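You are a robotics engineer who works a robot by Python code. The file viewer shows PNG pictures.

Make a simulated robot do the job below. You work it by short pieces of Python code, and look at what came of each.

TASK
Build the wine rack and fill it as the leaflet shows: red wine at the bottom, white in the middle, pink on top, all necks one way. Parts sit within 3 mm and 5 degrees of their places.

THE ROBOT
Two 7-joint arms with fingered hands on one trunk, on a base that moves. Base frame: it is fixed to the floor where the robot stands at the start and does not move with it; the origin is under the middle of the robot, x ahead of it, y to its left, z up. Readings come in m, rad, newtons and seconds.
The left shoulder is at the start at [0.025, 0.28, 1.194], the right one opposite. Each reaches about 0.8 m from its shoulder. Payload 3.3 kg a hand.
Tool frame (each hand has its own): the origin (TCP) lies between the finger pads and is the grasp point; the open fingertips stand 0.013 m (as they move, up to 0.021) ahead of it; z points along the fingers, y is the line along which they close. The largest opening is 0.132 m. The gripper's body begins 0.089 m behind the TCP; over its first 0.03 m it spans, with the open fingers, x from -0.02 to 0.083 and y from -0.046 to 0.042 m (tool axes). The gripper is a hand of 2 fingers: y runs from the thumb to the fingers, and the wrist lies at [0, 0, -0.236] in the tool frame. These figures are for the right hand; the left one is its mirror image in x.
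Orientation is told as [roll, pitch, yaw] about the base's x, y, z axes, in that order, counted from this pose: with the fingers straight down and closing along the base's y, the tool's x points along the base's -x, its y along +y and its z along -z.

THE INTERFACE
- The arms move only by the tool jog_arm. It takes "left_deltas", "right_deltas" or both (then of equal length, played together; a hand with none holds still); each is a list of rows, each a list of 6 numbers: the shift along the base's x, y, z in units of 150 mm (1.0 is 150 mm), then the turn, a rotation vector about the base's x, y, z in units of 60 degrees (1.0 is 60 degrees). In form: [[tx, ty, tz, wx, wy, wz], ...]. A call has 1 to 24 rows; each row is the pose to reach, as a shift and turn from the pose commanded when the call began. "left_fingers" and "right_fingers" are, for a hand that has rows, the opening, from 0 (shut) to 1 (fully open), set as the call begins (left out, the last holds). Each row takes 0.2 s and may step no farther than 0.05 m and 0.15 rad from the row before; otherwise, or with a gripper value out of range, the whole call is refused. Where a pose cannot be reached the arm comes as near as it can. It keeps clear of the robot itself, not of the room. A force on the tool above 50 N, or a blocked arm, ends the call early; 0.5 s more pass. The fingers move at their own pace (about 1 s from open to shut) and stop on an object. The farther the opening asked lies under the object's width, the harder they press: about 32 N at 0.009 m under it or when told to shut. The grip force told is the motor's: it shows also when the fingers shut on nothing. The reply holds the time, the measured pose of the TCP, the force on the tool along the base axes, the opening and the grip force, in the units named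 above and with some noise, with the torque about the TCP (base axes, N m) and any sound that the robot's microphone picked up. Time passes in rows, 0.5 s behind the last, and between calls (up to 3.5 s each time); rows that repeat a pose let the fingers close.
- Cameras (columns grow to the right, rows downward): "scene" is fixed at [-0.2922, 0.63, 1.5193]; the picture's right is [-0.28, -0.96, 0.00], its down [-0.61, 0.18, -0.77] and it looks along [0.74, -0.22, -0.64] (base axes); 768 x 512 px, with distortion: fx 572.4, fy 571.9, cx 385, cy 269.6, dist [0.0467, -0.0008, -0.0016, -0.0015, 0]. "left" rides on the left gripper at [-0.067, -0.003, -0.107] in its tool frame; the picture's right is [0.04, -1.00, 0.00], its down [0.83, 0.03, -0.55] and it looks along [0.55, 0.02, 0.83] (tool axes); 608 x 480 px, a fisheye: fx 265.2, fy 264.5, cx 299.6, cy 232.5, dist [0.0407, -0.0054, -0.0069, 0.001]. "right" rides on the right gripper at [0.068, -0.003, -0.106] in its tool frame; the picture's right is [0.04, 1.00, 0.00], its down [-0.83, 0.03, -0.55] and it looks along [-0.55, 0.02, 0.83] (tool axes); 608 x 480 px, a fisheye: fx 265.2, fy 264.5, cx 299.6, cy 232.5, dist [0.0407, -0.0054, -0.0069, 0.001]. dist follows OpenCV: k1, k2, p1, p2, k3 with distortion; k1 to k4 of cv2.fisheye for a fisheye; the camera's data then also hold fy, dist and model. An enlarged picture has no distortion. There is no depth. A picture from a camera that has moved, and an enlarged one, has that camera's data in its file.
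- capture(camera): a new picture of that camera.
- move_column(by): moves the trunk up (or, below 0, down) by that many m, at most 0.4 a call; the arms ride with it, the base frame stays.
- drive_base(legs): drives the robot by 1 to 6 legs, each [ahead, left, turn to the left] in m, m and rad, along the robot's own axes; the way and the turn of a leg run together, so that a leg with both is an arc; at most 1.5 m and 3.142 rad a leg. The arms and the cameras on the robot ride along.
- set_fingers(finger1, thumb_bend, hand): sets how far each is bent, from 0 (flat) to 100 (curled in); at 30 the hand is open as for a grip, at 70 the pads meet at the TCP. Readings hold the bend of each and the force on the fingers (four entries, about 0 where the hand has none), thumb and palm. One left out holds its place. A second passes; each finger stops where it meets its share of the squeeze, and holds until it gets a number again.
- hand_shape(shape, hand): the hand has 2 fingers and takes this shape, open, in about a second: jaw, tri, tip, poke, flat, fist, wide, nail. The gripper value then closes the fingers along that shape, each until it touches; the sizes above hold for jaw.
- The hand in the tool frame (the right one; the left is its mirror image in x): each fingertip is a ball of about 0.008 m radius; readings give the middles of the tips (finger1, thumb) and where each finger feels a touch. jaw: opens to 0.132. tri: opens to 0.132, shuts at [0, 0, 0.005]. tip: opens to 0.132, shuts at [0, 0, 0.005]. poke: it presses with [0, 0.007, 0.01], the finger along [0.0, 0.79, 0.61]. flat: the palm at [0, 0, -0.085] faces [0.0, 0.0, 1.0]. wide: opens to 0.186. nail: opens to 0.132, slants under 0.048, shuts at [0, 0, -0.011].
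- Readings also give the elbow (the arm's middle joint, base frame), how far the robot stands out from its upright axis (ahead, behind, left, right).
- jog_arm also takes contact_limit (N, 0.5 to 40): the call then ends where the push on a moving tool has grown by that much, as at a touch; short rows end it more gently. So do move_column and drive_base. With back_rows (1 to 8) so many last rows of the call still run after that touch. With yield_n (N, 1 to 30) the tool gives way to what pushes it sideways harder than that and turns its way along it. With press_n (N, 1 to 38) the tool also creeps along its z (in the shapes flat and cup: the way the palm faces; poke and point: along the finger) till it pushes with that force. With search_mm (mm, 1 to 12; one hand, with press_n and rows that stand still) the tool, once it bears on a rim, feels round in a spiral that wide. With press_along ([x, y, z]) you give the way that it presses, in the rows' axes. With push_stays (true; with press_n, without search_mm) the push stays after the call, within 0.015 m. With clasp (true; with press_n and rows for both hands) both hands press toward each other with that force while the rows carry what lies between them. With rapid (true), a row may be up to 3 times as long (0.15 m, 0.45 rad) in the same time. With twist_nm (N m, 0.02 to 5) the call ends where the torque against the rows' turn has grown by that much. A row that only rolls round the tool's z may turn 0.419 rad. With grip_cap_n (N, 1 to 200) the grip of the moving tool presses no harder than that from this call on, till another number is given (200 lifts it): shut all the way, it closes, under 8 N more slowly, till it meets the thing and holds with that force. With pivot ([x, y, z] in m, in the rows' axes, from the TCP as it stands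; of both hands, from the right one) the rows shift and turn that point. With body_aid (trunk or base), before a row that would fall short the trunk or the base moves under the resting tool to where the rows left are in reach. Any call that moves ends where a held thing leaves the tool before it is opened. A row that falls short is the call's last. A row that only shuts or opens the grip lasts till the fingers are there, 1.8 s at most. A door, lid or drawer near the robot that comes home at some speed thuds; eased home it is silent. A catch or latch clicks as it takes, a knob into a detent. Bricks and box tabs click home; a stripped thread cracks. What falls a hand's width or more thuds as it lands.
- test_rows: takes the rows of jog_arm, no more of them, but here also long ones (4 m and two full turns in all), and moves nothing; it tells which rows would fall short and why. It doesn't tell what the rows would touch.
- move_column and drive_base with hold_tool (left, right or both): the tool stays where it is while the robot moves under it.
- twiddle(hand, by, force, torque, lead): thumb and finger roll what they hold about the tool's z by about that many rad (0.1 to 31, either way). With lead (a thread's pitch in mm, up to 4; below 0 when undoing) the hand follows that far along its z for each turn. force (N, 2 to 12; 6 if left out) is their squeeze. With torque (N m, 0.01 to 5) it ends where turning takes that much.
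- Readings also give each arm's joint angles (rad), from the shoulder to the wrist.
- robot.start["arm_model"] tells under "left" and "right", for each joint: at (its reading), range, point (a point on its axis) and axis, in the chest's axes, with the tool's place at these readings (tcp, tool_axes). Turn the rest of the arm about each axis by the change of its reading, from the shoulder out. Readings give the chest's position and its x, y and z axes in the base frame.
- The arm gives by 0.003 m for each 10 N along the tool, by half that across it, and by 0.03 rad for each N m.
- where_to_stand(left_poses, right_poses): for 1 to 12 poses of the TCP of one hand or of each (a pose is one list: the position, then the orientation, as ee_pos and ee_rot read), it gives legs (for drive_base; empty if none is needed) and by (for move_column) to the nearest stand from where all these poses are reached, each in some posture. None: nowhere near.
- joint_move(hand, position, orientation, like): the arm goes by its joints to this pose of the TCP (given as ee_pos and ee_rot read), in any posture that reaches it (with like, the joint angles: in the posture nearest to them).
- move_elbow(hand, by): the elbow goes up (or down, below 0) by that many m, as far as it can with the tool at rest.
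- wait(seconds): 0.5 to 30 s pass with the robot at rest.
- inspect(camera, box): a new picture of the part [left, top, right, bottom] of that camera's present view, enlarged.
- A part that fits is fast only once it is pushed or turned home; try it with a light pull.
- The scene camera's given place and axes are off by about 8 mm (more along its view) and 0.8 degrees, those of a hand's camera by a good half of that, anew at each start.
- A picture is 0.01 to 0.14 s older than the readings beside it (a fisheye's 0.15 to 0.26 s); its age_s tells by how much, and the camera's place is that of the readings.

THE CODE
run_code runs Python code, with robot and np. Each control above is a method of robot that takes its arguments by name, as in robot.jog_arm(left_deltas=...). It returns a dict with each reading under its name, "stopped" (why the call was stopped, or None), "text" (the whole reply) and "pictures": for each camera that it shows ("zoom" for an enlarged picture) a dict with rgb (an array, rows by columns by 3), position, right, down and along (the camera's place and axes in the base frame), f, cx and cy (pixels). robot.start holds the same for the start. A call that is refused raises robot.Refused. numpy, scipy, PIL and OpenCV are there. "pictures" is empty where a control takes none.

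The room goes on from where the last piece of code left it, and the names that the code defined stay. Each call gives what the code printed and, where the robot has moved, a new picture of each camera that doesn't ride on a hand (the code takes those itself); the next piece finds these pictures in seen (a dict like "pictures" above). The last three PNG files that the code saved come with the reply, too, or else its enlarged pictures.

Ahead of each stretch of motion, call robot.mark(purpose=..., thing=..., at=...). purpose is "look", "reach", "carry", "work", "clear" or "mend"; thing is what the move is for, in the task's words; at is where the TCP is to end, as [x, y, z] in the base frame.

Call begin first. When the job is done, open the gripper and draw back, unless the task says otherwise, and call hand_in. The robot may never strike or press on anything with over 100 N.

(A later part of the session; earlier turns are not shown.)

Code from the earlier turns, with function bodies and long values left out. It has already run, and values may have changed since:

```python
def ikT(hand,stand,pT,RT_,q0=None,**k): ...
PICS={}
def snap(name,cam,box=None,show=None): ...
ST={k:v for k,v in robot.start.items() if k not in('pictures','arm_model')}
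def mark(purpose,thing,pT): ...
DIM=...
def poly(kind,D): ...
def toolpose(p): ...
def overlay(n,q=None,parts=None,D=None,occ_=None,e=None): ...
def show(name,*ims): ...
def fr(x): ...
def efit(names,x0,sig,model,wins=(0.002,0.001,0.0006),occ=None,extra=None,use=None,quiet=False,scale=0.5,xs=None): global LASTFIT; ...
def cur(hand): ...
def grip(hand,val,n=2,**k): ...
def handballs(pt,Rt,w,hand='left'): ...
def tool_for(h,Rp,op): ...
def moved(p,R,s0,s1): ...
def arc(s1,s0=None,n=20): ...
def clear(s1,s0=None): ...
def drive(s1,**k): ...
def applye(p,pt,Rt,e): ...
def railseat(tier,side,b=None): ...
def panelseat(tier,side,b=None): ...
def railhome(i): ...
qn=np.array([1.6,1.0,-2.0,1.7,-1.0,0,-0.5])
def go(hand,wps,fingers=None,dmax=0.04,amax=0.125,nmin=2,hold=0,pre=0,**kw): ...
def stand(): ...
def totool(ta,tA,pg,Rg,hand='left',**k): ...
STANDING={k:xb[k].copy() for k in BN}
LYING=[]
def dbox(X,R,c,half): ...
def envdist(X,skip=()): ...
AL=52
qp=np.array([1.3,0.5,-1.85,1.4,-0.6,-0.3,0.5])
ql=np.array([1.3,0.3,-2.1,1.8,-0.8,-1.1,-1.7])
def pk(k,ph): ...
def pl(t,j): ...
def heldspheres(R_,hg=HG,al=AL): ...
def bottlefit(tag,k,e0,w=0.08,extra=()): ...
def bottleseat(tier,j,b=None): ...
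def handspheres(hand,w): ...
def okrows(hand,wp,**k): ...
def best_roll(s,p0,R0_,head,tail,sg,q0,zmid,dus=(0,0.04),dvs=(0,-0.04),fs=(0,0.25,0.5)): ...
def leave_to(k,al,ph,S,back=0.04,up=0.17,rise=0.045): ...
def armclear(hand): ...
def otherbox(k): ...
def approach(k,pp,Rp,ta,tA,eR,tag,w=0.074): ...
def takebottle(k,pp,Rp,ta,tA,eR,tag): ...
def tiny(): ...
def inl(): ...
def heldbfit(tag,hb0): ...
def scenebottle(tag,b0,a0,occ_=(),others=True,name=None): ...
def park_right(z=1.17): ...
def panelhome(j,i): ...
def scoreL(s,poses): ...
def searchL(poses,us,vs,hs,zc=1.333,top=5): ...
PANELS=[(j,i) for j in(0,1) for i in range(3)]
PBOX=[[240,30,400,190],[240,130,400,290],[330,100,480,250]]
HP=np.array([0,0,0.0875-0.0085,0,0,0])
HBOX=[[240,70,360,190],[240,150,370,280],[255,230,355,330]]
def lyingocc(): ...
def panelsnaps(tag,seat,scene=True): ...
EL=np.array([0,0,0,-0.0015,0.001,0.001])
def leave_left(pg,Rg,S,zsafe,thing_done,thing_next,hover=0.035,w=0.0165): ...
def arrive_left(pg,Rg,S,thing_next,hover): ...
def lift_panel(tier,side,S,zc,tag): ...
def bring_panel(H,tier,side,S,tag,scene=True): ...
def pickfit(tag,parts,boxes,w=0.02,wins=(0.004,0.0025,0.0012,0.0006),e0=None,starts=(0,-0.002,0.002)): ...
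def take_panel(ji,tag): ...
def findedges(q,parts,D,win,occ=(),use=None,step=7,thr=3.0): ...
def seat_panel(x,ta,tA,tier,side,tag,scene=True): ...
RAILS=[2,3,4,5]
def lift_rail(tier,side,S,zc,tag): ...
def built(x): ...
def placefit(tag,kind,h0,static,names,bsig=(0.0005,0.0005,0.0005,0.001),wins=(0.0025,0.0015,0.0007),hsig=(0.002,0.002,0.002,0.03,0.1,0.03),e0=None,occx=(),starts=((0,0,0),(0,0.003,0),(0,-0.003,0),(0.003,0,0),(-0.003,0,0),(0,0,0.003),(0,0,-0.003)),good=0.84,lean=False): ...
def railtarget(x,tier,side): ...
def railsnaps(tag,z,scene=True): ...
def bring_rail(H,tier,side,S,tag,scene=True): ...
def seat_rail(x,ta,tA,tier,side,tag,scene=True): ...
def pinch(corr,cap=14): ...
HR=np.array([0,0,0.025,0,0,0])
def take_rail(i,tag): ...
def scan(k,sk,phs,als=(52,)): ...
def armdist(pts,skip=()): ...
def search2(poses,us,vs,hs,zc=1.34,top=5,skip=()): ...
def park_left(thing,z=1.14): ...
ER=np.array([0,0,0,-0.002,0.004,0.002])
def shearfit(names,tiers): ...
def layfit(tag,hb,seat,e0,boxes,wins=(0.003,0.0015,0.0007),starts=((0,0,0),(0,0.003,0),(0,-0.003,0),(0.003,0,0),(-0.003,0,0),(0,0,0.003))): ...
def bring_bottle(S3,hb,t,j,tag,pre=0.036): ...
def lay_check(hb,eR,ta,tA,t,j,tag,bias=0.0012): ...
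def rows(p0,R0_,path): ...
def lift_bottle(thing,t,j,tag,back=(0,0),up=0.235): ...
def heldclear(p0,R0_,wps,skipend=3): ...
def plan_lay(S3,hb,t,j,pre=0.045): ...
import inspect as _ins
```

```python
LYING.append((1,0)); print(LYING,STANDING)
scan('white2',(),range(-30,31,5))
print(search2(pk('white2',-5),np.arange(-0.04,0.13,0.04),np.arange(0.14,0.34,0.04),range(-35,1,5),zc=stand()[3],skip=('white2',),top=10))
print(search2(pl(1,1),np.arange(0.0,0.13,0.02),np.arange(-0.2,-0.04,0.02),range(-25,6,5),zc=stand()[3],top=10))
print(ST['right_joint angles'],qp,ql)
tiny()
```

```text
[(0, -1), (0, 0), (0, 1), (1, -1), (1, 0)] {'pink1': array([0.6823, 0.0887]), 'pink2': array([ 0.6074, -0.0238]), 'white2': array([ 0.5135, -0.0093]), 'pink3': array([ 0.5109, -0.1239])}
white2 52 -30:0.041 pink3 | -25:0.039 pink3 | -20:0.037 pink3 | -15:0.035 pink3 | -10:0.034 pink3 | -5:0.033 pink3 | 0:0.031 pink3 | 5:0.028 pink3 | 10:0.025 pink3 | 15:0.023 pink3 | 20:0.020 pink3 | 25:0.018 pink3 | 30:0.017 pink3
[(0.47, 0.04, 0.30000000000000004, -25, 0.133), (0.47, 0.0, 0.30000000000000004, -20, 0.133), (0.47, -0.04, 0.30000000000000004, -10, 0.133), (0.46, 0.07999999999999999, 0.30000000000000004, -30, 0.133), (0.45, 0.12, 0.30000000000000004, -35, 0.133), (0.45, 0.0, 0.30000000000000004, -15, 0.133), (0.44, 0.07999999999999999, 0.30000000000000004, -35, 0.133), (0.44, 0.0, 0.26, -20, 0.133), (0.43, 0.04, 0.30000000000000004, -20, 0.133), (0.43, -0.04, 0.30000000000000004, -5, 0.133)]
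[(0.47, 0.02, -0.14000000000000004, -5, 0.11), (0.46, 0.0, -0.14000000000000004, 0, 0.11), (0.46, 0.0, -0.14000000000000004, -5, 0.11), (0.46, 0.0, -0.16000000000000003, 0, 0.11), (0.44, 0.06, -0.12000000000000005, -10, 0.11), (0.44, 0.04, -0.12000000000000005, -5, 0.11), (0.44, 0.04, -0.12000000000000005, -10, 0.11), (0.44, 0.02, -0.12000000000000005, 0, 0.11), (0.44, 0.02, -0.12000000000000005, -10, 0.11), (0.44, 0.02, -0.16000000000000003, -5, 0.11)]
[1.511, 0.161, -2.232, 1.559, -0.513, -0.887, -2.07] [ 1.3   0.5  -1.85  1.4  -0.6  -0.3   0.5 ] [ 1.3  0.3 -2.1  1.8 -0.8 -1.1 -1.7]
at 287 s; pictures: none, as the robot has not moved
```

```python
zc=stand()[3]
S2=(0.02,0.26,-18,zc); PH=-5
pp,Rp,wp=leave_to('white2',AL,PH,S2,up=0.19)
okrows('right',wp); print(wp[-1][0])
tiny()
```

```text
roll [(np.float64(0.23), 0.25, 0, -0.04), (np.float64(0.18), 0.25, 0, 0), (np.float64(0.16), 0, 0, 0)]
err 0.000 mg 0.27 j2max 0.42 q [ 1.67  0.34 -1.78  1.78 -1.1  -0.58  1.13] {'hand': (0.022, 'lying1+0', 0), 'arm': (0.135, 'lying1+0', 0), 'held': (9,)}
err 0.000 mg 0.21 j2max 0.33 q [ 1.54  0.31 -1.45  1.54 -1.26 -0.6   0.87] {'hand': (0.033, 'pink3', 6), 'arm': (0.133, 'pink3', 7), 'held': (9,)}
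leg clearance 0.202, column to table edge 0.242 [ 0.5531 -0.3606  1.0712]
[ 0.5531 -0.3606  1.0712]
at 287 s; pictures: scene
```

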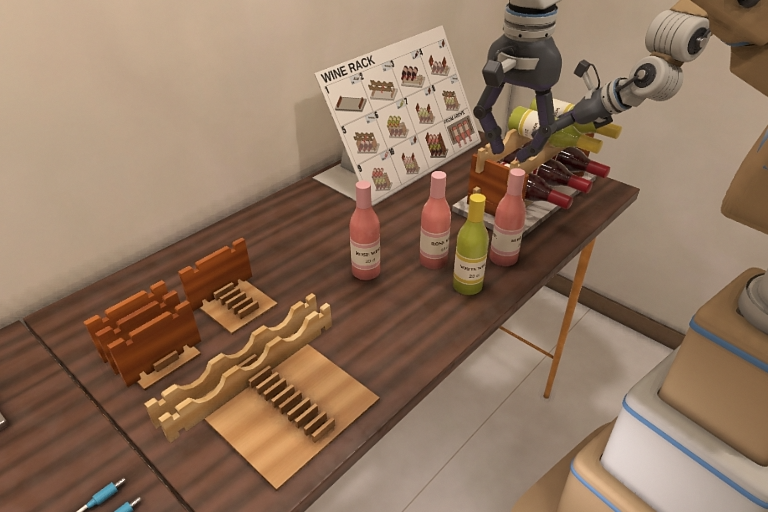

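```python
mark('clear','white wine bottle',wp[-1][0])
go('right',wp,fingers=0.059/0.132,pre=1,dmax=0.03,amax=0.135)
mark('reach','white wine bottle',pp); drive(S2)
eR,ta,tA=bottlefit('75','white2',ER,w=0.06); print(inl(),(pp-ta)*1000)
show('a.png',overlay('R75_1'),overlay('R75_2'))
```

```text
right t 294.6 T [ 0.5526 -0.3615  1.0704] rpy [ -0.06 -38.14   5.09] w 0.0593 grip 0.0 F [-0.5 -0.5 -0.2] M [ 0.02  0.01 -0.04] stopped: None
   q [1.47, 0.375, -1.518, 1.756, -1.269, -0.691, 1.014] elbow [ 0.31 -0.58  1.32] stand (0.062, -0.1773, -8.01, 1.3478)
leg clearance 0.202, column to table edge 0.242
drove to (0.0124, 0.2474, -17.81, 1.3494) t 297.9 None
R75_1 207/207 0.34 | R75_2 211/212 0.43
e [ 0.0034  0.0024  0.0011 -0.0003  0.0002  0.0017] bottle moved [ 0.0001 -0.0001]
0.8568019093078759 [  44.9877    2.9541 -190.0208]
at 298 s; pictures: scene, a.png
```

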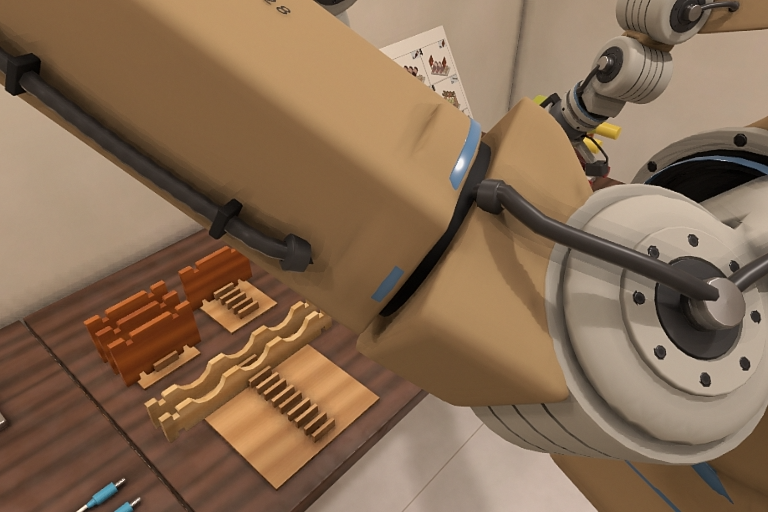

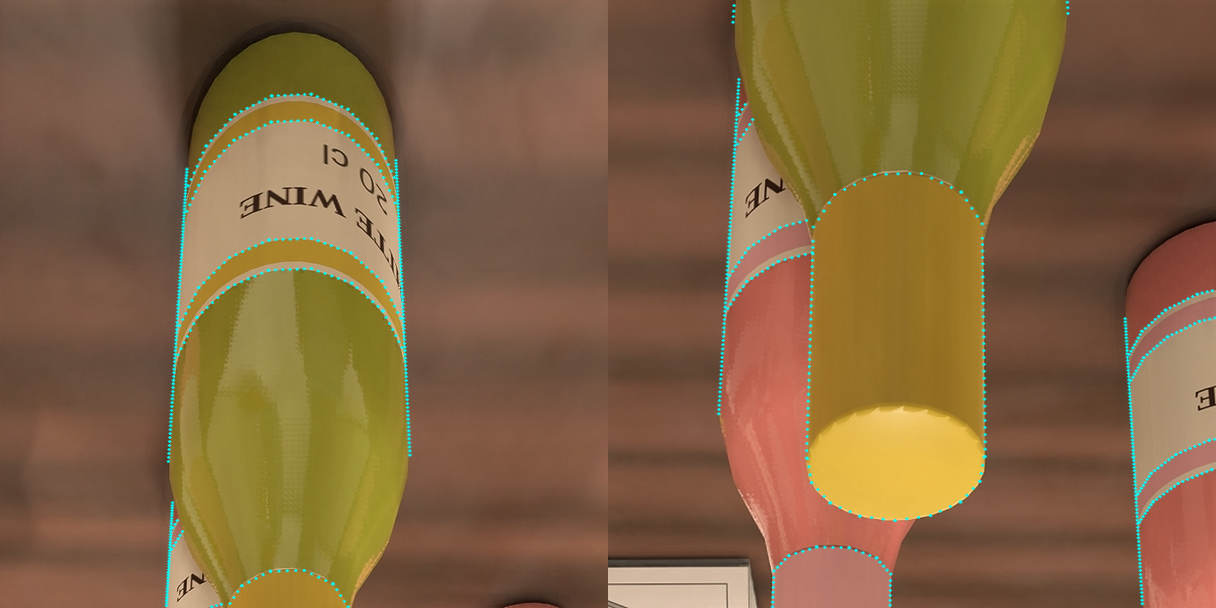

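```python
eR,ta,tA=approach('white2',pp,Rp,ta,tA,eR,'76')
eR=takebottle('white2',pp,Rp,ta,tA,eR,'77')
snap('R77_0','right',show='a.png')
```

```text
right t 300.7 T [ 0.5112 -0.0094  0.9241] rpy [ -0.22 -37.97  -5.1 ] w 0.0744 grip 0.1 F [-0.3  0.2  0.9] M [ 0.02 -0.    0.  ] stopped: None
   q [1.22, 0.236, -1.747, 1.262, -0.63, -0.672, 0.517] elbow [ 0.19 -0.14  1.24] stand (0.0124, 0.2472, -17.81, 1.3476)
R76_1 215/215 0.25 | R76_2 102/104 0.34
e [ 0.0008  0.0023 -0.0006 -0.0014  0.0021  0.0033] bottle moved [0.0006 0.0007]
off mm [  3.1  -2.  -45.8] arm (0.12, 'white2')
right t 301.9 T [ 0.5139 -0.013   0.8783] rpy [  0.26 -38.14  -4.91] w 0.0744 grip 0.0 F [ 0.4 -0.6  0.3] M [-0.03  0.02 -0.04] stopped: None
   q [1.136, 0.185, -1.815, 1.091, -0.457, -0.592, 0.408] elbow [ 0.19 -0.13  1.22] stand (0.0124, 0.2472, -17.81, 1.3476)
R77_1 215/220 0.25 | R77_2 23/23 0.47
e [-0.0012  0.0023 -0.001  -0.0004  0.0029  0.0067] bottle moved [0.0002 0.0002]
off mm [-1.   0.5 -3.5] [0.0, 0.0, 0.1, 0.1, 0.0, 0.0]
right t 303.7 T [ 0.5139 -0.0136  0.8781] rpy [  0.23 -38.17  -4.93] w 0.0483 grip 32.7 F [ 1.  -0.3  0.7] M [-0.01 -0.    0.  ] stopped: None
   q [1.136, 0.187, -1.815, 1.091, -0.456, -0.592, 0.408] elbow [ 0.19 -0.13  1.22] stand (0.0125, 0.2472, -17.81, 1.3475)
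   >> right_touch: [[-0.0002, 0.0295, 0.0041], [0.0003, -0.026, 0.0042]]
   fingers [31.1, 0.0, 0.0, 0.0, 31.7, 0.0] [[0.0001, 0.0333, 0.0053], [-0.0007, -0.0298, 0.0036]]
at 304 s; pictures: scene, a.png
```

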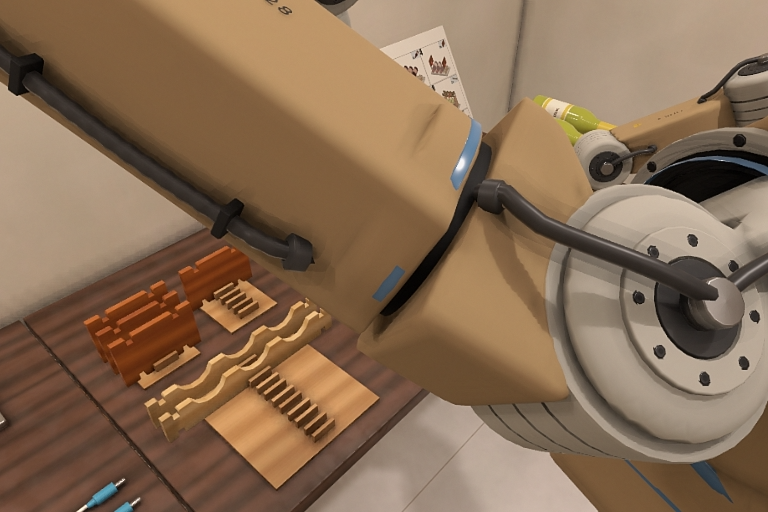

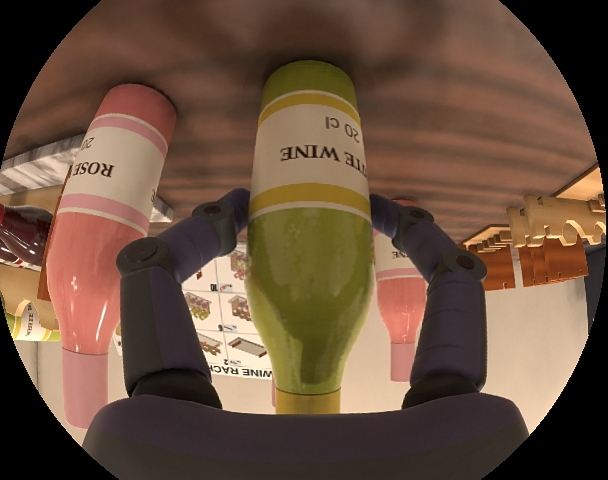

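```python
hb=lift_bottle('white wine bottle',1,1,'78')
def driveclear(S,heldb=True,hand='right',w=0.05):
    p,R=cur(hand); s0=stand(); C,r,nm=handspheres(hand,w); best=(9,)
    for u,v,h in arc(S,s0,n=30):
        p1,R1=moved(p,R,s0,(u,v,h,s0[3])); sets=[(C@R1.T+p1,r)]
        if heldb: c,rr=heldspheres(R1); sets.append((c@R1.T+p1,rr))
        for X,rr in sets:
            for k,d in envdist(X).items():
                m=float((d-rr).min())
                if m<best[0]: best=(round(m,3),k)
    return best
S3=(0.03,-0.13,-8,stand()[3]); print(driveclear(S3),driveclear(S3,False,'left',0.02)); wp,pq2=plan_lay(S3,hb,1,1,0.036)
tiny()
```

```text
right t 306.0 T [ 0.5142 -0.0127  1.1129] rpy [  0.26 -38.05  -4.87] w 0.0482 grip 32.0 F [-0.6  0.5 -3.8] M [-0.03 -0.03 -0.02] stopped: None
   q [1.56, 0.284, -1.454, 1.515, -1.271, -0.569, 0.876] elbow [ 0.21 -0.16  1.35] stand (0.0124, 0.2472, -17.81, 1.346)
   >> right_touch: [[0.0002, 0.0289, 0.004], [0.0005, -0.0258, 0.0048]]
in hand (inliers 0.94): height 0.0748 off 0.0036 0.0021 angle 52.79 side 0.66
(0.021, 'pink3') (0.248, 'pink2')
roll [(np.float64(0.22), 0, 0, 0), (np.float64(0.22), 0.25, 0, 0), (np.float64(0.23), 0, 0.04, 0)]
[ 0.5687 -0.3006  1.1129] zmid 1.0969464530419437 held clearance 0.02950426141686304
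err 0.000 mg 0.25 j2max 0.26 q [ 1.48  0.1  -2.    1.43 -0.66 -0.89 -2.15] {'hand': (0.023, 'lying1+0', 26), 'arm': (0.138, 'lying1+0', 26), 'held': (0.014, 'rail6', 26)}
at 306 s; pictures: scene
```

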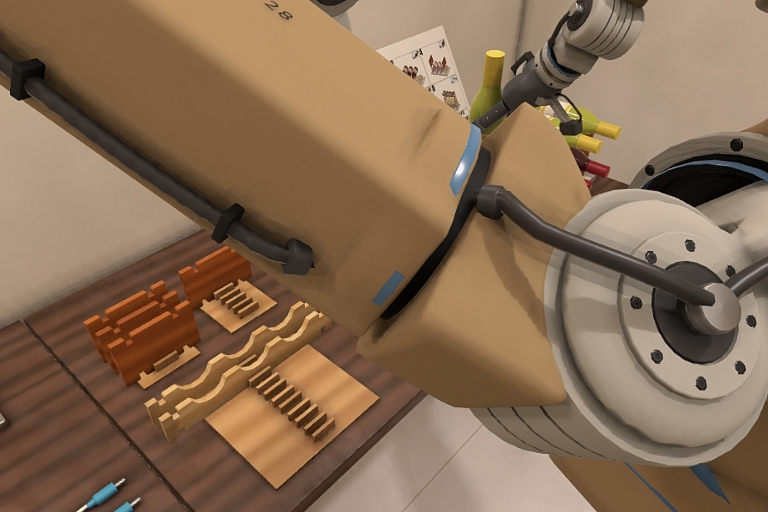

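```python
hb,eR,ta,tA=bring_bottle(S3,hb,1,1,'79')
```

```text
leg clearance 0.216, column to table edge 0.274
drove to (0.0326, -0.1309, -7.5, 1.3462) t 308.5 None
roll [(np.float64(0.21), 0, 0, 0), (np.float64(0.21), 0.25, 0, 0), (np.float64(0.22), 0, 0.04, 0)]
[ 0.5705 -0.3028  1.1146] zmid 1.0985918350596344 held clearance 0.030596967976107337
err 0.000 mg 0.24 j2max 0.28 q [ 1.48  0.11 -2.    1.45 -0.68 -0.91 -2.13] {'hand': (0.023, 'lying1+0', 26), 'arm': (0.138, 'lying1+0', 26), 'held': (0.014, 'rail6', 26)}
right t 315.6 T [ 0.5859 -0.272   1.0057] rpy [ -0.03  52.69 179.19] w 0.0482 grip 32.0 F [-0.1 -0.8 -3.5] M [0.04 0.02 0.01] stopped: None
   q [1.597, 0.0, -2.224, 1.449, -0.674, -0.798, -1.885] elbow [ 0.31 -0.43  1.34] stand (0.0325, -0.1305, -7.5, 1.3455)
   >> right_touch: [[-0.0003, 0.0283, 0.0037], [0.0005, -0.0257, 0.0043]]
in hand (inliers 0.94): height 0.0748 off 0.0036 0.0021 angle 52.35 side 0.64
inliers [0.66, 0.63, 0.67, 0.65, 0.63, 0.66] e [-0.0029  0.003  -0.0025 -0.0018  0.005   0.0002] offset mm [ -0.1  -2.  -35.7] axis deg [0.   0.17 0.15]
scene sees it off by mm [-1.2 -0.1  1.2] inliers 0.86
at 316 s; pictures: scene, a.png
```

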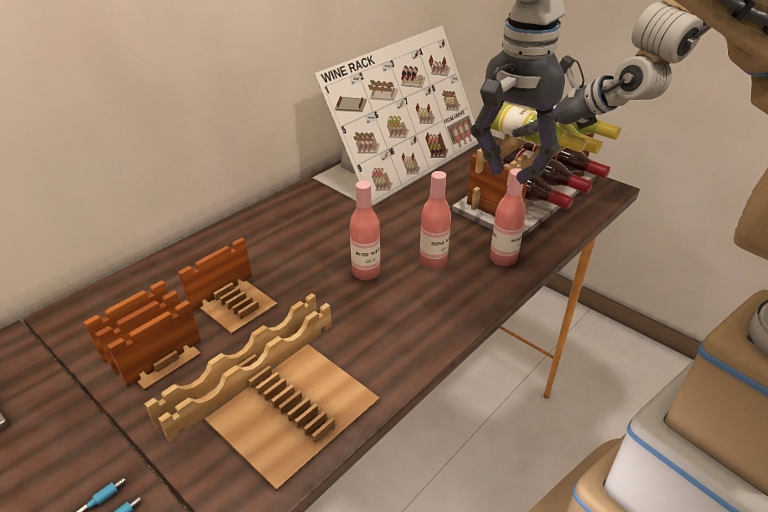

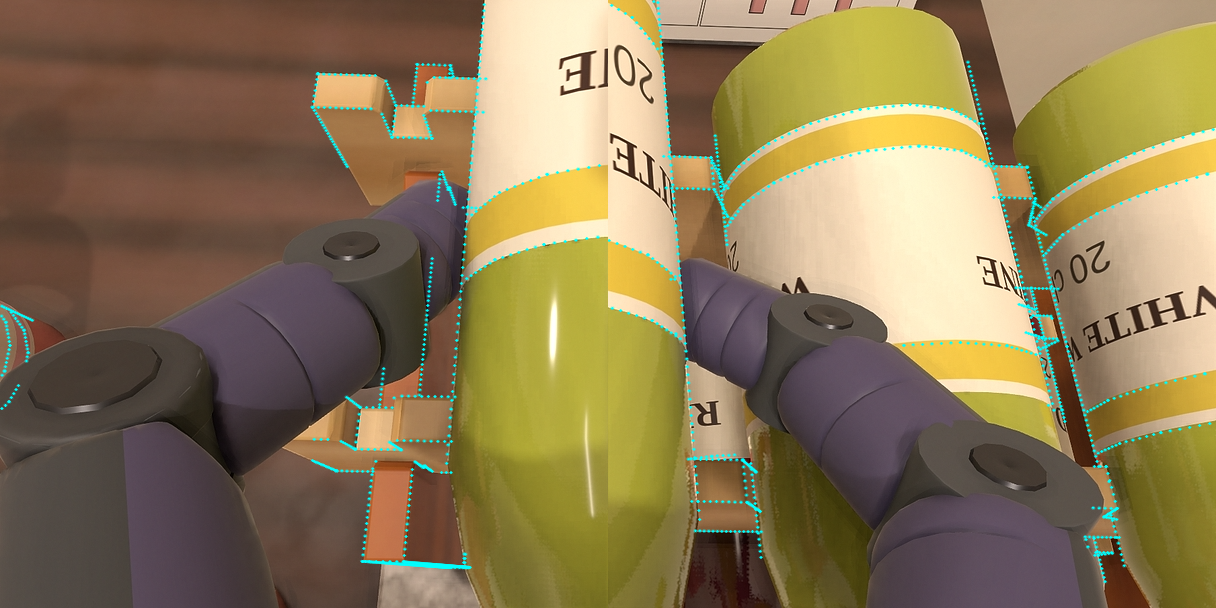

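```python
hb,eR,ta,tA=lay_check(hb,eR,ta,tA,1,1,'80',bias=0.0012)
```

```text
right t 317.8 T [ 0.5844 -0.2741  0.9708] rpy [  0.11  52.65 179.23] w 0.0482 grip 31.8 F [-0.4  1.1 -1.9] M [-0.08  0.05 -0.04] stopped: None
   q [1.456, 0.024, -2.192, 1.347, -0.546, -0.845, -2.073] elbow [ 0.3  -0.43  1.3 ] stand (0.0325, -0.1305, -7.5, 1.3477)
   >> right_touch: [[-0.0007, 0.0296, 0.0046], [0.0001, -0.0265, 0.0042]]
left above seat mm: 0.8 [34.7, 0.1, 0.0, 0.0, 31.5, 0.0]
in hand (inliers 0.96): height 0.0748 off 0.0036 0.0020 angle 52.32 side 0.64
inliers [0.64, 0.67, 0.65] e [-0.0059  0.0038 -0.0016  0.      0.0061 -0.0001] offset mm [-0.4 -0.8 -0.6] axis deg [0.   0.1  0.16]
scene sees it off by mm [-0.1  0.   0.5] inliers 0.81
at 318 s; pictures: scene, a.png
```

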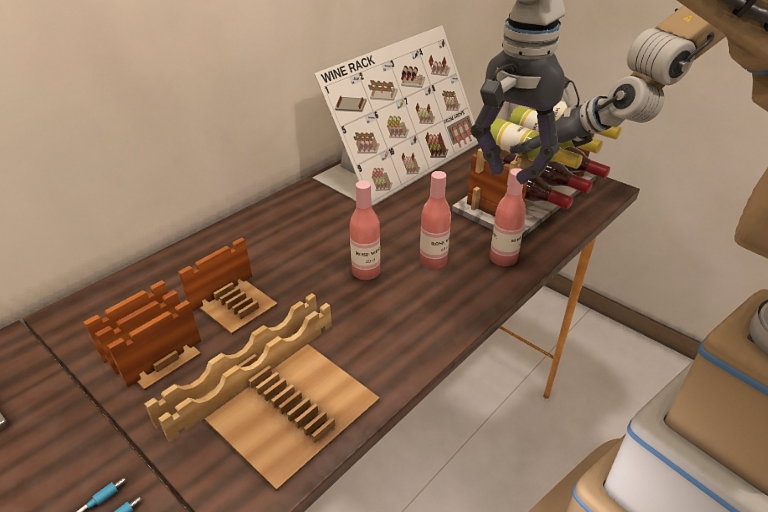

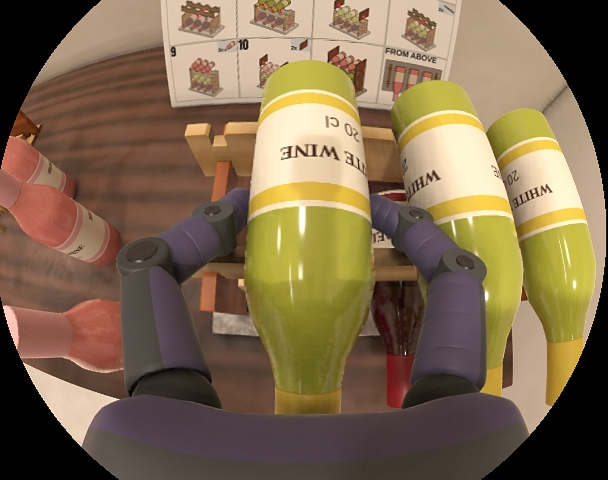

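```python
LYING.append((1,1))
for t in (0,1,2): print(t,[tool_for(HP,*panelseat(t,s))[0] for s in(1,-1)],[tool_for(HR,*railseat(t,s))[0] for s in(1,-1)])
print(PANELS,[tool_for(HP,*panelhome(*k))[0] for k in PANELS],RAILS,[tool_for(HR,*railhome(k))[0] for k in RAILS])
q,err,mg,pts=ikT('left',stand(),*cur('left'),ST['left_joint angles'],iters=5); print(np.array(pts).round(3),q)
tiny()
```

```text
0 [array([ 0.6035, -0.2168,  0.9331]), array([ 0.6029, -0.486 ,  0.9331])] [array([ 0.6411, -0.3515,  0.8531]), array([ 0.5653, -0.3513,  0.8531])]
1 [array([ 0.6035, -0.2168,  1.0231]), array([ 0.6029, -0.486 ,  1.0231])] [array([ 0.6411, -0.3515,  0.9431]), array([ 0.5653, -0.3513,  0.9431])]
2 [array([ 0.6035, -0.2168,  1.1131]), array([ 0.6029, -0.486 ,  1.1131])] [array([ 0.6411, -0.3515,  1.0331]), array([ 0.5653, -0.3513,  1.0331])]
[(0, 0), (0, 1), (0, 2), (1, 2)] [array([0.758 , 0.4723, 0.8914]), array([0.7939, 0.4725, 0.8914]), array([0.8298, 0.4727, 0.8914]), array([0.8308, 0.3134, 0.8914])] [4, 5] [array([0.6231, 0.3916, 0.8374]), array([0.659 , 0.3918, 0.8374])]
[[0.086 0.079 1.348]
 [0.094 0.144 1.348]
 [0.154 0.192 1.391]
 [0.311 0.281 1.489]
 [0.375 0.098 1.441]
 [0.402 0.1   1.376]
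 [0.402 0.1   1.321]] [ 2.2766  0.6817 -2.0975  2.1242 -1.2443  0.4079  0.0517]
at 318 s; pictures: none, as the robot has not moved
```

```python
print(poly('panel',DIM)[:,1].max(),poly('rail',DIM)[:,1].max())
qL=np.array(ST['left_joint angles'])
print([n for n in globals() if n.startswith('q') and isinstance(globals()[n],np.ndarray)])
def LP(H,seat,dzs,q0): 
    p,R=tool_for(H,*seat); return [(p+[0,0,d],R,q0) for d in dzs]
qa=np.array([1.5,0.3,-1.8,1.4,-0.6,0.4,0.0])
for n in globals().copy():
    if n.startswith('q') and isinstance(globals()[n],np.ndarray) and globals()[n].shape==(7,): print(n,globals()[n].round(2))
tiny()
```

```text
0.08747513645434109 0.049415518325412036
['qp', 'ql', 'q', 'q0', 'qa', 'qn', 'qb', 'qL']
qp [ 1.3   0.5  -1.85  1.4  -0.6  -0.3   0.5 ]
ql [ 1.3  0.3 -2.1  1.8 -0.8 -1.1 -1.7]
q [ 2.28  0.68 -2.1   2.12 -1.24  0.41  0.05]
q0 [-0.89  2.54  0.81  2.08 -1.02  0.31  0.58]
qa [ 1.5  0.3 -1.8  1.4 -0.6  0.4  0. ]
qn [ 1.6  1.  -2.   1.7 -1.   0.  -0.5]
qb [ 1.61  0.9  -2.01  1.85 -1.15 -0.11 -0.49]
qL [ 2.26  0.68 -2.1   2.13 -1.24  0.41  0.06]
at 318 s; pictures: none, as the robot has not moved
```

```python
import time
t0=time.time()
for zc_ in (1.348,1.42):
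    print('zc',zc_)
    for ji in PANELS:
        print(ji,searchL(LP(HP,panelhome(*ji),(0,0.11),qn),(0.2,0.23,0.26),(0.08,0.14,0.2,0.24,0.28),(-25,-15,-5),zc=zc_,top=4))
print(time.time()-t0)
for t,zc_ in((1,1.348),(1,1.38),(2,1.44)):
    for s in(1,-1):
        print(t,s,zc_,searchL(LP(HP,panelseat(t,s),(0,0.09),qn),(0.14,0.17,0.2),(-0.1,-0.15,-0.2) if s>0 else (-0.25,-0.29,-0.33),(-50,-42,-32,-22),zc=zc_,top=4))
tiny()
```

```text
zc 1.348
(0, 0) [(0.28, 0.26, 0.24, -5), (0.28, 0.26, 0.2, -5), (0.28, 0.26, 0.14, -5), (0.27, 0.26, 0.28, -15)]
(0, 1) [(0.27, 0.26, 0.28, -15), (0.27, 0.26, 0.24, -15), (0.27, 0.23, 0.2, -15), (0.26, 0.26, 0.2, -15)]
(0, 2) [(0.26, 0.23, 0.28, -25), (0.25, 0.23, 0.24, -25), (0.25, 0.23, 0.2, -25), (0.24, 0.23, 0.14, -25)]
(1, 2) [(0.26, 0.23, 0.14, -25), (0.25, 0.23, 0.08, -25), (0.14, 0.26, 0.08, -15), (0.09, 0.23, 0.2, -25)]
zc 1.42
(0, 0) [(0.38, 0.26, 0.14, -15), (0.37, 0.26, 0.24, -15), (0.37, 0.26, 0.2, -15), (0.37, 0.2, 0.28, -25)]
(0, 1) [(0.37, 0.23, 0.24, -25), (0.36, 0.23, 0.28, -25), (0.35, 0.23, 0.2, -25), (0.24, 0.23, 0.14, -25)]
(0, 2) [(-0.04, 0.26, 0.2, -15), (-0.05, 0.23, 0.24, -25), (-0.05, 0.23, 0.2, -25), (-0.05, 0.23, 0.08, -25)]
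(1, 2) [(-0.06, 0.23, 0.08, -25), (-0.07, 0.26, 0.08, -15), (-0.09, 0.23, 0.14, -25), (-0.1, 0.23, 0.2, -25)]
5.805785894393921
1 1 1.348 [(0.3, 0.2, -0.15, -22), (0.3, 0.2, -0.2, -22), (0.29, 0.2, -0.1, -32), (0.29, 0.2, -0.15, -32)]
1 -1 1.348 [(0.28, 0.2, -0.29, -42), (0.28, 0.2, -0.33, -32), (0.28, 0.2, -0.33, -42), (0.28, 0.17, -0.33, -32)]
1 1 1.38 [(0.31, 0.2, -0.15, -22), (0.31, 0.2, -0.2, -22), (0.31, 0.17, -0.2, -22), (0.3, 0.2, -0.1, -32)]
1 -1 1.38 [(0.3, 0.2, -0.33, -32), (0.29, 0.2, -0.29, -42), (0.29, 0.2, -0.33, -42), (0.29, 0.17, -0.33, -32)]
2 1 1.44 [(0.3, 0.2, -0.15, -22), (0.3, 0.2, -0.2, -22), (0.29, 0.2, -0.1, -32), (0.29, 0.2, -0.15, -32)]
2 -1 1.44 [(0.29, 0.2, -0.33, -32), (0.28, 0.2, -0.29, -42), (0.28, 0.2, -0.33, -42), (0.28, 0.17, -0.33, -32)]
at 318 s; pictures: none, as the robot has not moved
```

```python
def panelclear(ji,w=0.02):
    pg,Rg=tool_for(HP,*panelhome(*ji)); C,r,nm=handspheres('left',w); X=C@Rg.T+pg; out=[]
    for k in PANELS:
        if k==ji: continue
        R,o=panelhome(*k); P=poly('panel',DIM); hh=P[:,1].max(); d=dbox(X,R,o+[0,0,hh/2],[0.0045,P[:,0].max(),hh/2])-r
        out.append((k,round(float(d.min()),4),nm[int(d.argmin())]))
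    return out
for ji in PANELS: print(ji,panelclear(ji))
print(PBOX,HBOX); print(tool_for(HP,*panelhome(0,2))[1].round(2))
print(ST['left_width'])
tiny()
```

```text
(0, 0) [((0, 1), -0.0015, 'finger'), ((0, 2), 0.0285, 'finger'), ((1, 2), 0.0883, 'finger')]
(0, 1) [((0, 0), -0.0015, 'finger'), ((0, 2), -0.0015, 'finger'), ((1, 2), 0.0808, 'finger')]
(0, 2) [((0, 0), 0.0285, 'finger'), ((0, 1), -0.0015, 'finger'), ((1, 2), 0.0842, 'finger')]
(1, 2) [((0, 0), 0.0883, 'finger'), ((0, 1), 0.0808, 'finger'), ((0, 2), 0.0842, 'finger')]
[[240, 30, 400, 190], [240, 130, 400, 290], [330, 100, 480, 250]] [[240, 70, 360, 190], [240, 150, 370, 280], [255, 230, 355, 330]]
[[ 0.01 -1.    0.  ]
 [-1.   -0.01  0.  ]
 [ 0.    0.   -1.  ]]
0.0204
at 318 s; pictures: none, as the robot has not moved
```

```python
wp=park_right(1.17)
mark('clear','white wine bottle',wp[-1][0])
go('right',wp,fingers=0.059/0.132,pre=1,dmax=0.035,amax=0.135)
zc=stand()[3]
print(searchL(LP(HP,panelhome(1,2),(0,0.11),qn),(0.23,0.24,0.25),(0.08,0.11,0.14),(-25,-22,-18),zc=zc,top=6))
for j in (-1,0,1): scenebottle('81',*bottleseat(1,j),handballs(*cur('right'),0.06)+handballs(*cur('left'),0.02))
SK=(0.24,0.12,-20,zc); print(clear(SK),driveclear(SK,False,'right',0.06),driveclear(SK,False,'left',0.02))
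tiny()
```

```text
roll [(np.float64(0.15), 0, 0, 0), (np.float64(0.17), 0, 0, -0.04), (np.float64(0.13), 0, 0.04, 0)]
err 0.000 mg 0.22 j2max 0.79 q [ 2.17  0.79 -1.92  2.13 -1.14 -0.04  1.  ] {'hand': (0.021, 'lying1+1', 0), 'arm': (0.13, 'lying1+1', 0), 'held': (9,)}
right t 325.4 T [ 0.4357 -0.4253  1.1685] rpy [  0.07 -28.23  12.17] w 0.0588 grip 0.2 F [-0.5  0.3 -0.3] M [0.   0.02 0.03] stopped: None
   q [2.037, 0.798, -1.763, 2.124, -1.244, -0.066, 0.99] elbow [ 0.19 -0.63  1.44] stand (0.0325, -0.1305, -7.5, 1.345)
[(0.26, 0.25, 0.14, -22), (0.26, 0.25, 0.11, -22), (0.26, 0.24, 0.14, -25), (0.26, 0.24, 0.11, -22), (0.26, 0.23, 0.14, -25), (0.25, 0.25, 0.14, -25)]
scene sees it off by mm [-0.1  0.  -0.3] inliers 0.86
scene sees it off by mm [-0.   0.2 -0.2] inliers 0.73
scene sees it off by mm [-0.3  0.4 -0.1] inliers 0.80
leg clearance 0.239, column to table edge 0.049 (0.158, 'lying1+0') (0.193, 'pink1')
at 325 s; pictures: scene
```

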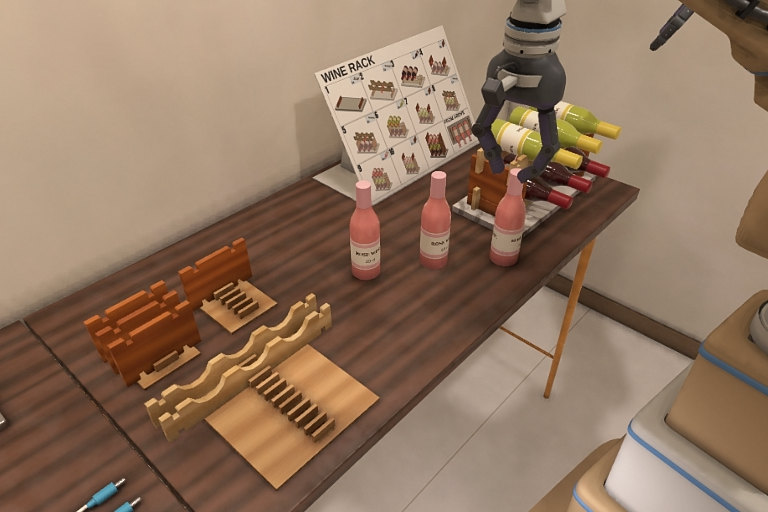

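```python
SK=(0.245,0.12,-21,zc)
pg,Rg=tool_for(HP,*panelhome(1,2))
arrive_left(pg,Rg,SK,'side panel',0.035)
take_panel((1,2),'82')
show('a.png',overlay('L82b_1'),overlay('L82b_2'))
```

```text
leg clearance 0.238, column to table edge 0.043
drove to (0.2425, 0.1191, -21.3, 1.3461) t 327.4 None
left t 329.6 T [0.829  0.3112 0.9264] rpy [-0.15 -0.03 90.04] w 0.0204 grip 0.1 F [ 0.6  0.2 -0.5] M [-0.03  0.03 -0.05] stopped: None
   q [1.573, 0.546, -2.217, 1.033, -0.99, 0.309, -0.613] elbow [0.66 0.4  1.32] stand (0.2493, 0.1193, -21.42, 1.3433)
   e [-0.0004 -0.      0.0034 -0.0057  0.0009  0.0032] inliers 0.70 sd [0.0002 0.0004 0.0002]
off [  7.3107   1.3262 -38.2014]
left t 332.5 T [0.8374 0.3127 0.8868] rpy [ 0.01  0.05 90.48] w 0.0204 grip 0.1 F [-0.   0.9 -0.2] M [ 0.02 -0.01 -0.01] stopped: None
   q [1.403, 0.443, -2.182, 0.74, -0.956, 0.365, -0.724] elbow [0.65 0.38 1.29] stand (0.2493, 0.1193, -21.42, 1.3491)
   e [-0.0006  0.0073  0.0082 -0.0022  0.0002  0.0007] inliers 0.33 sd [0.0002 0.0002 0.0002]
off [-4.0639  0.5928  3.8369] [0.0, 0.1, 0.0, 0.0, 0.0, 0.0]
Traceback (most recent call last):
  File "code128", line 4, in <module>
    take_panel((1,2),'82')
    ~~~~~~~~~~^^^^^^^^^^^^
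  File "code94", line 11, in take_panel
    if np.abs(pg-ta).max()>0.0032: raise Exception('off')
                                   ^^^^^^^^^^^^^^^^^^^^^^
Exception: off
at 332 s; pictures: scene, 1110_zoom.png, 1111_zoom.png, 1112_zoom.png
```

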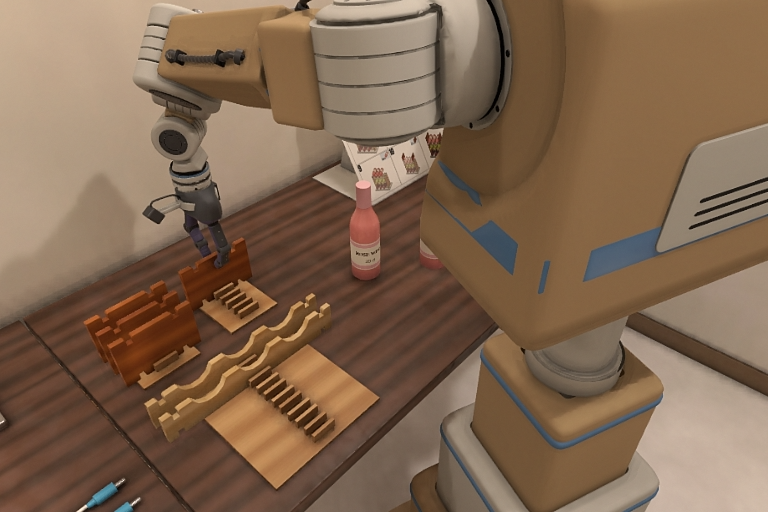

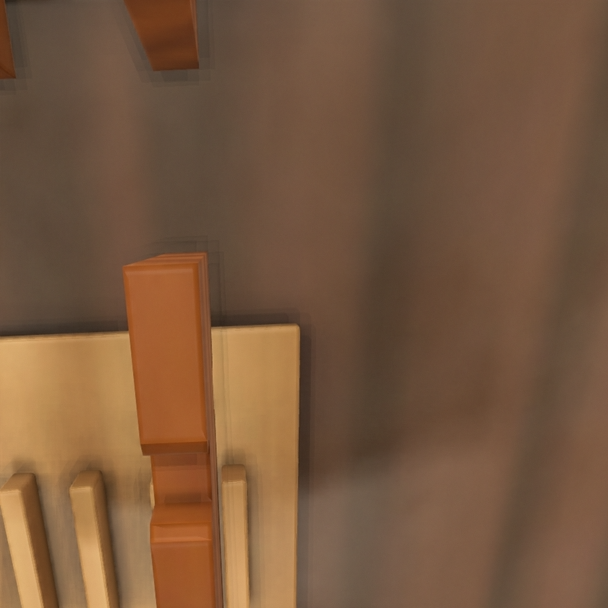

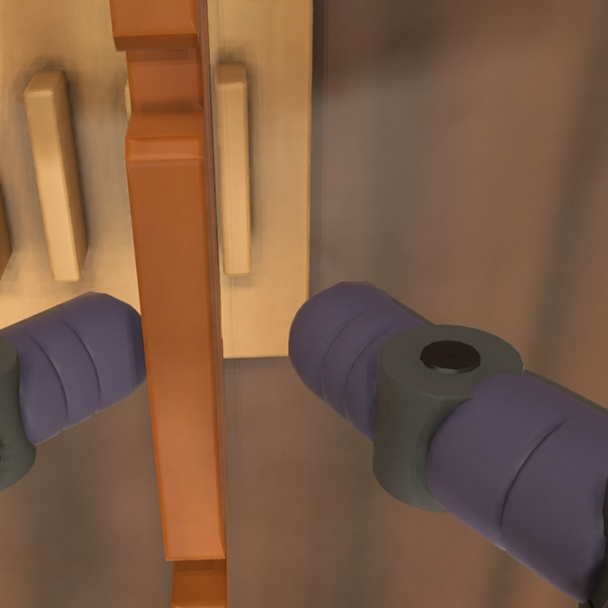

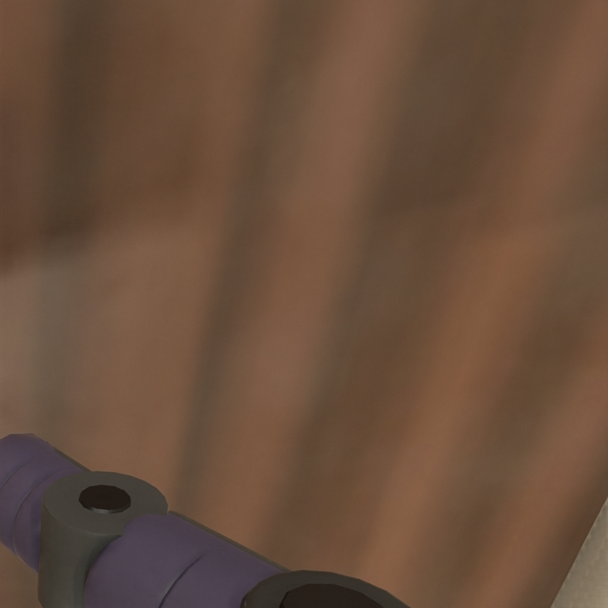

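```python
def refit_pick(tag,parts,boxes,w=0.02,grid=((0,0,0),)):
    names=[]
    for i,b in enumerate(boxes): n='L%s_%d'%(tag,i+1); snap(n,'left',b); names.append(n)
    pl_=PICS[names[0]]; pt,Rt=toolpose(pl_); key='eL'+tag; best=None
    for g in grid:
        x,sd=efit(names,{key:EL},{key:(0.004,)*3+(0.005,)*3},lambda x,n:(parts,DIM),wins=(0.003,0.0015,0.0007),occ=lambda n:handballs(*applye(pl_,pt,Rt,EL+np.r_[0,0,0,g]),w),xs={key:EL+np.r_[0,0,0,g]},quiet=True); sc=inl()
        ta,tA=applye(pl_,pt,Rt,x[key]); print(g,'inl %.2f'%sc,x[key],ta)
        if best is None or sc>best[0]: best=(sc,x[key],LASTFIT)
    globals()['LASTFIT']=best[2]; return best[1],applye(pl_,pt,Rt,best[1])
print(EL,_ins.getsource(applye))
parts=[('panel',*panelhome(*k)) for k in PANELS]
e,(ta,tA)=refit_pick('83',parts,PBOX[:2]+[[200,0,340,110]],grid=[(a,b,0) for a in(-0.004,0,0.004) for b in (-0.004,0,0.004)])
print((pg-ta)*1000); show('a.png',overlay('L83_1'),overlay('L83_2'),overlay('L83_3'))
```

```text
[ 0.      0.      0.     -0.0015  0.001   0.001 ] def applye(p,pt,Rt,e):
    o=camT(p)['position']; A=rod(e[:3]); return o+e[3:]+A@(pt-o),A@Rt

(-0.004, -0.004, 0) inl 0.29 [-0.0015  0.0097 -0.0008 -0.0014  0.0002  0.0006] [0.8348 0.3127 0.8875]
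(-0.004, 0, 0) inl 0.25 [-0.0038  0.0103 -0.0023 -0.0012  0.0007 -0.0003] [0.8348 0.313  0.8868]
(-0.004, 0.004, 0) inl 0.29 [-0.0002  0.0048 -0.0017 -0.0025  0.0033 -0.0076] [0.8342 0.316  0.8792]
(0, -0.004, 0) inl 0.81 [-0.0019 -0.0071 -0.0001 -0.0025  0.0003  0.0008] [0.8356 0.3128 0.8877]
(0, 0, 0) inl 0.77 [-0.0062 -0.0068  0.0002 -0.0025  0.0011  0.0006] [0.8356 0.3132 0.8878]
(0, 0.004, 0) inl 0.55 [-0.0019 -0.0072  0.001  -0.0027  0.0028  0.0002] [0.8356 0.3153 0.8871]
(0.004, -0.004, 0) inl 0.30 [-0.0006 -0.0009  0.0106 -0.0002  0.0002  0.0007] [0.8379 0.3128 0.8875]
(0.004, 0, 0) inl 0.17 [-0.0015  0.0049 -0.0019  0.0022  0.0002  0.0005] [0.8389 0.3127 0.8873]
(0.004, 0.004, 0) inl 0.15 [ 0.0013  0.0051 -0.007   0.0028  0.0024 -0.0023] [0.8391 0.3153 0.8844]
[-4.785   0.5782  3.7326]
at 332 s; pictures: a.png
```

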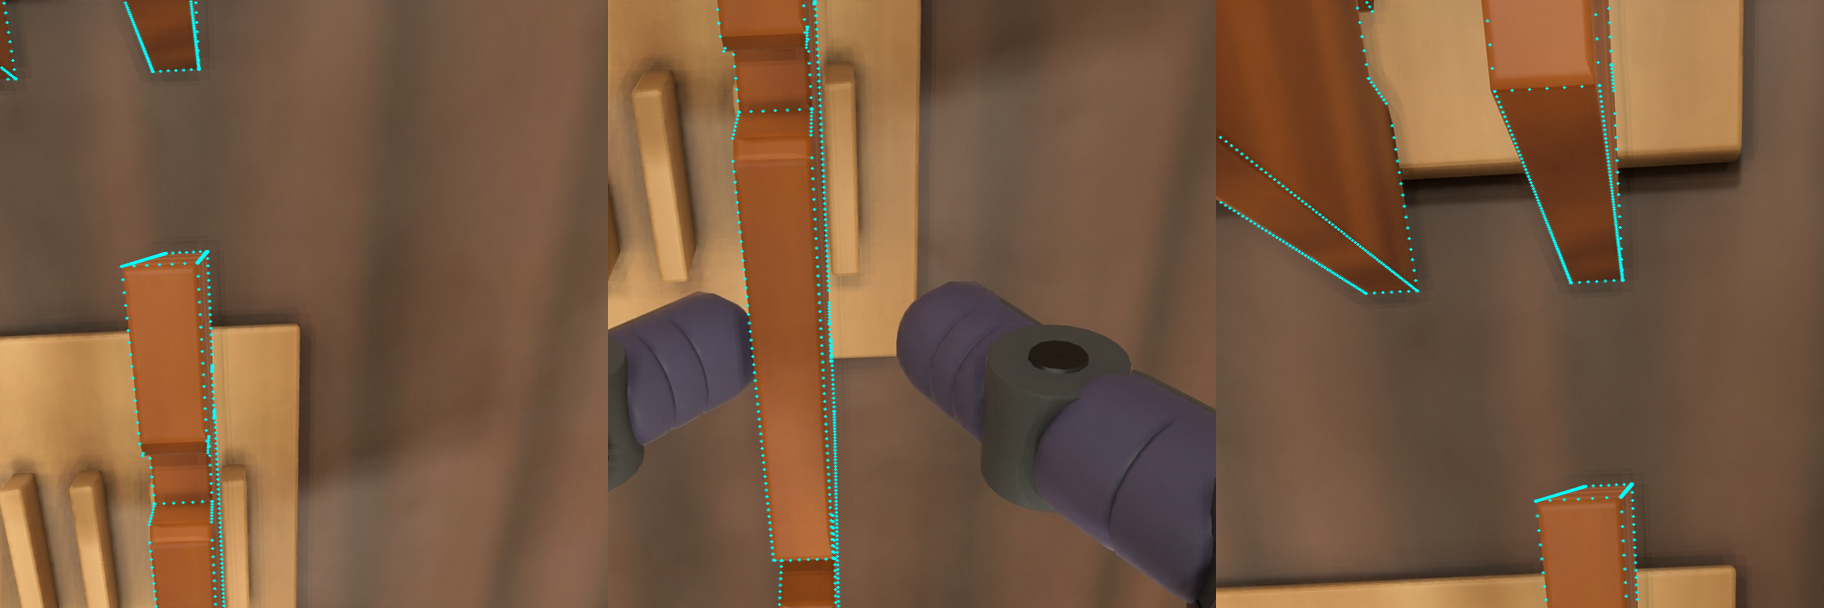

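```python
tiny()
```

```text
at 332 s; pictures: none, as the robot has not moved
```

```python
totool(ta,tA,pg+[0,0,-0.0005],Rg,dmax=0.008)
grip('left',0,grip_cap_n=14); PANELS.remove((1,2))
SP=(0.19,-0.30,-43,stand()[3]); print(clear(SP))
H=lift_panel(1,-1,SP,1.115,'84')
```

```text
left t 333.3 T [0.8309 0.3134 0.8902] rpy [ 0.37 -0.34 90.5 ] w 0.0204 grip 0.1 F [-0.6  0.7 -0.7] M [-0.01  0.02 -0.02] stopped: None
   q [1.419, 0.464, -2.166, 0.794, -0.976, 0.335, -0.71] elbow [0.66 0.38 1.29] stand (0.2493, 0.1193, -21.42, 1.3491)
left t 334.6 T [0.8308 0.3134 0.8898] rpy [ 0.43 -0.33 90.48] w 0.0073 grip 14.0 F [0.6 0.  0.3] M [ 0.02 -0.02 -0.01] stopped: None
   q [1.419, 0.464, -2.166, 0.794, -0.976, 0.337, -0.712] elbow [0.66 0.38 1.29] stand (0.2493, 0.1193, -21.42, 1.3491)
   >> left_touch: [[0.0006, 0.004, 0.0044], [0.0009, -0.0051, 0.0038]]
   fingers [11.9, 0.0, 0.0, 0.1, 11.8, 0.1] [[-0.0001, 0.0087, 0.0044], [0.0, -0.0115, 0.0033]]
leg clearance 0.083, column to table edge 0.034
[0.7016 0.0982 1.115 ]
left t 339.2 T [0.7032 0.1004 1.1169] rpy [ 0.21  0.01 21.29] w 0.0069 grip 14.2 F [-0.2 -0.1 -0.2] M [ 0.02 -0.02 -0.01] stopped: None
   q [2.04, 0.157, -2.053, 1.473, -1.215, 0.496, -1.101] elbow [0.62 0.3  1.46] stand (0.2493, 0.1193, -21.42, 1.3444)
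   >> left_touch: [[-0.0005, 0.0032, 0.0039], [-0.0006, -0.0055, 0.004]]
held [-0.0008  0.0002  0.0783 -0.0049 -0.0178 -0.0006] inliers 1.00 sd [0.     0.0001 0.0002 0.0017 0.0007 0.0006]
at 339 s; pictures: scene, a.png
```

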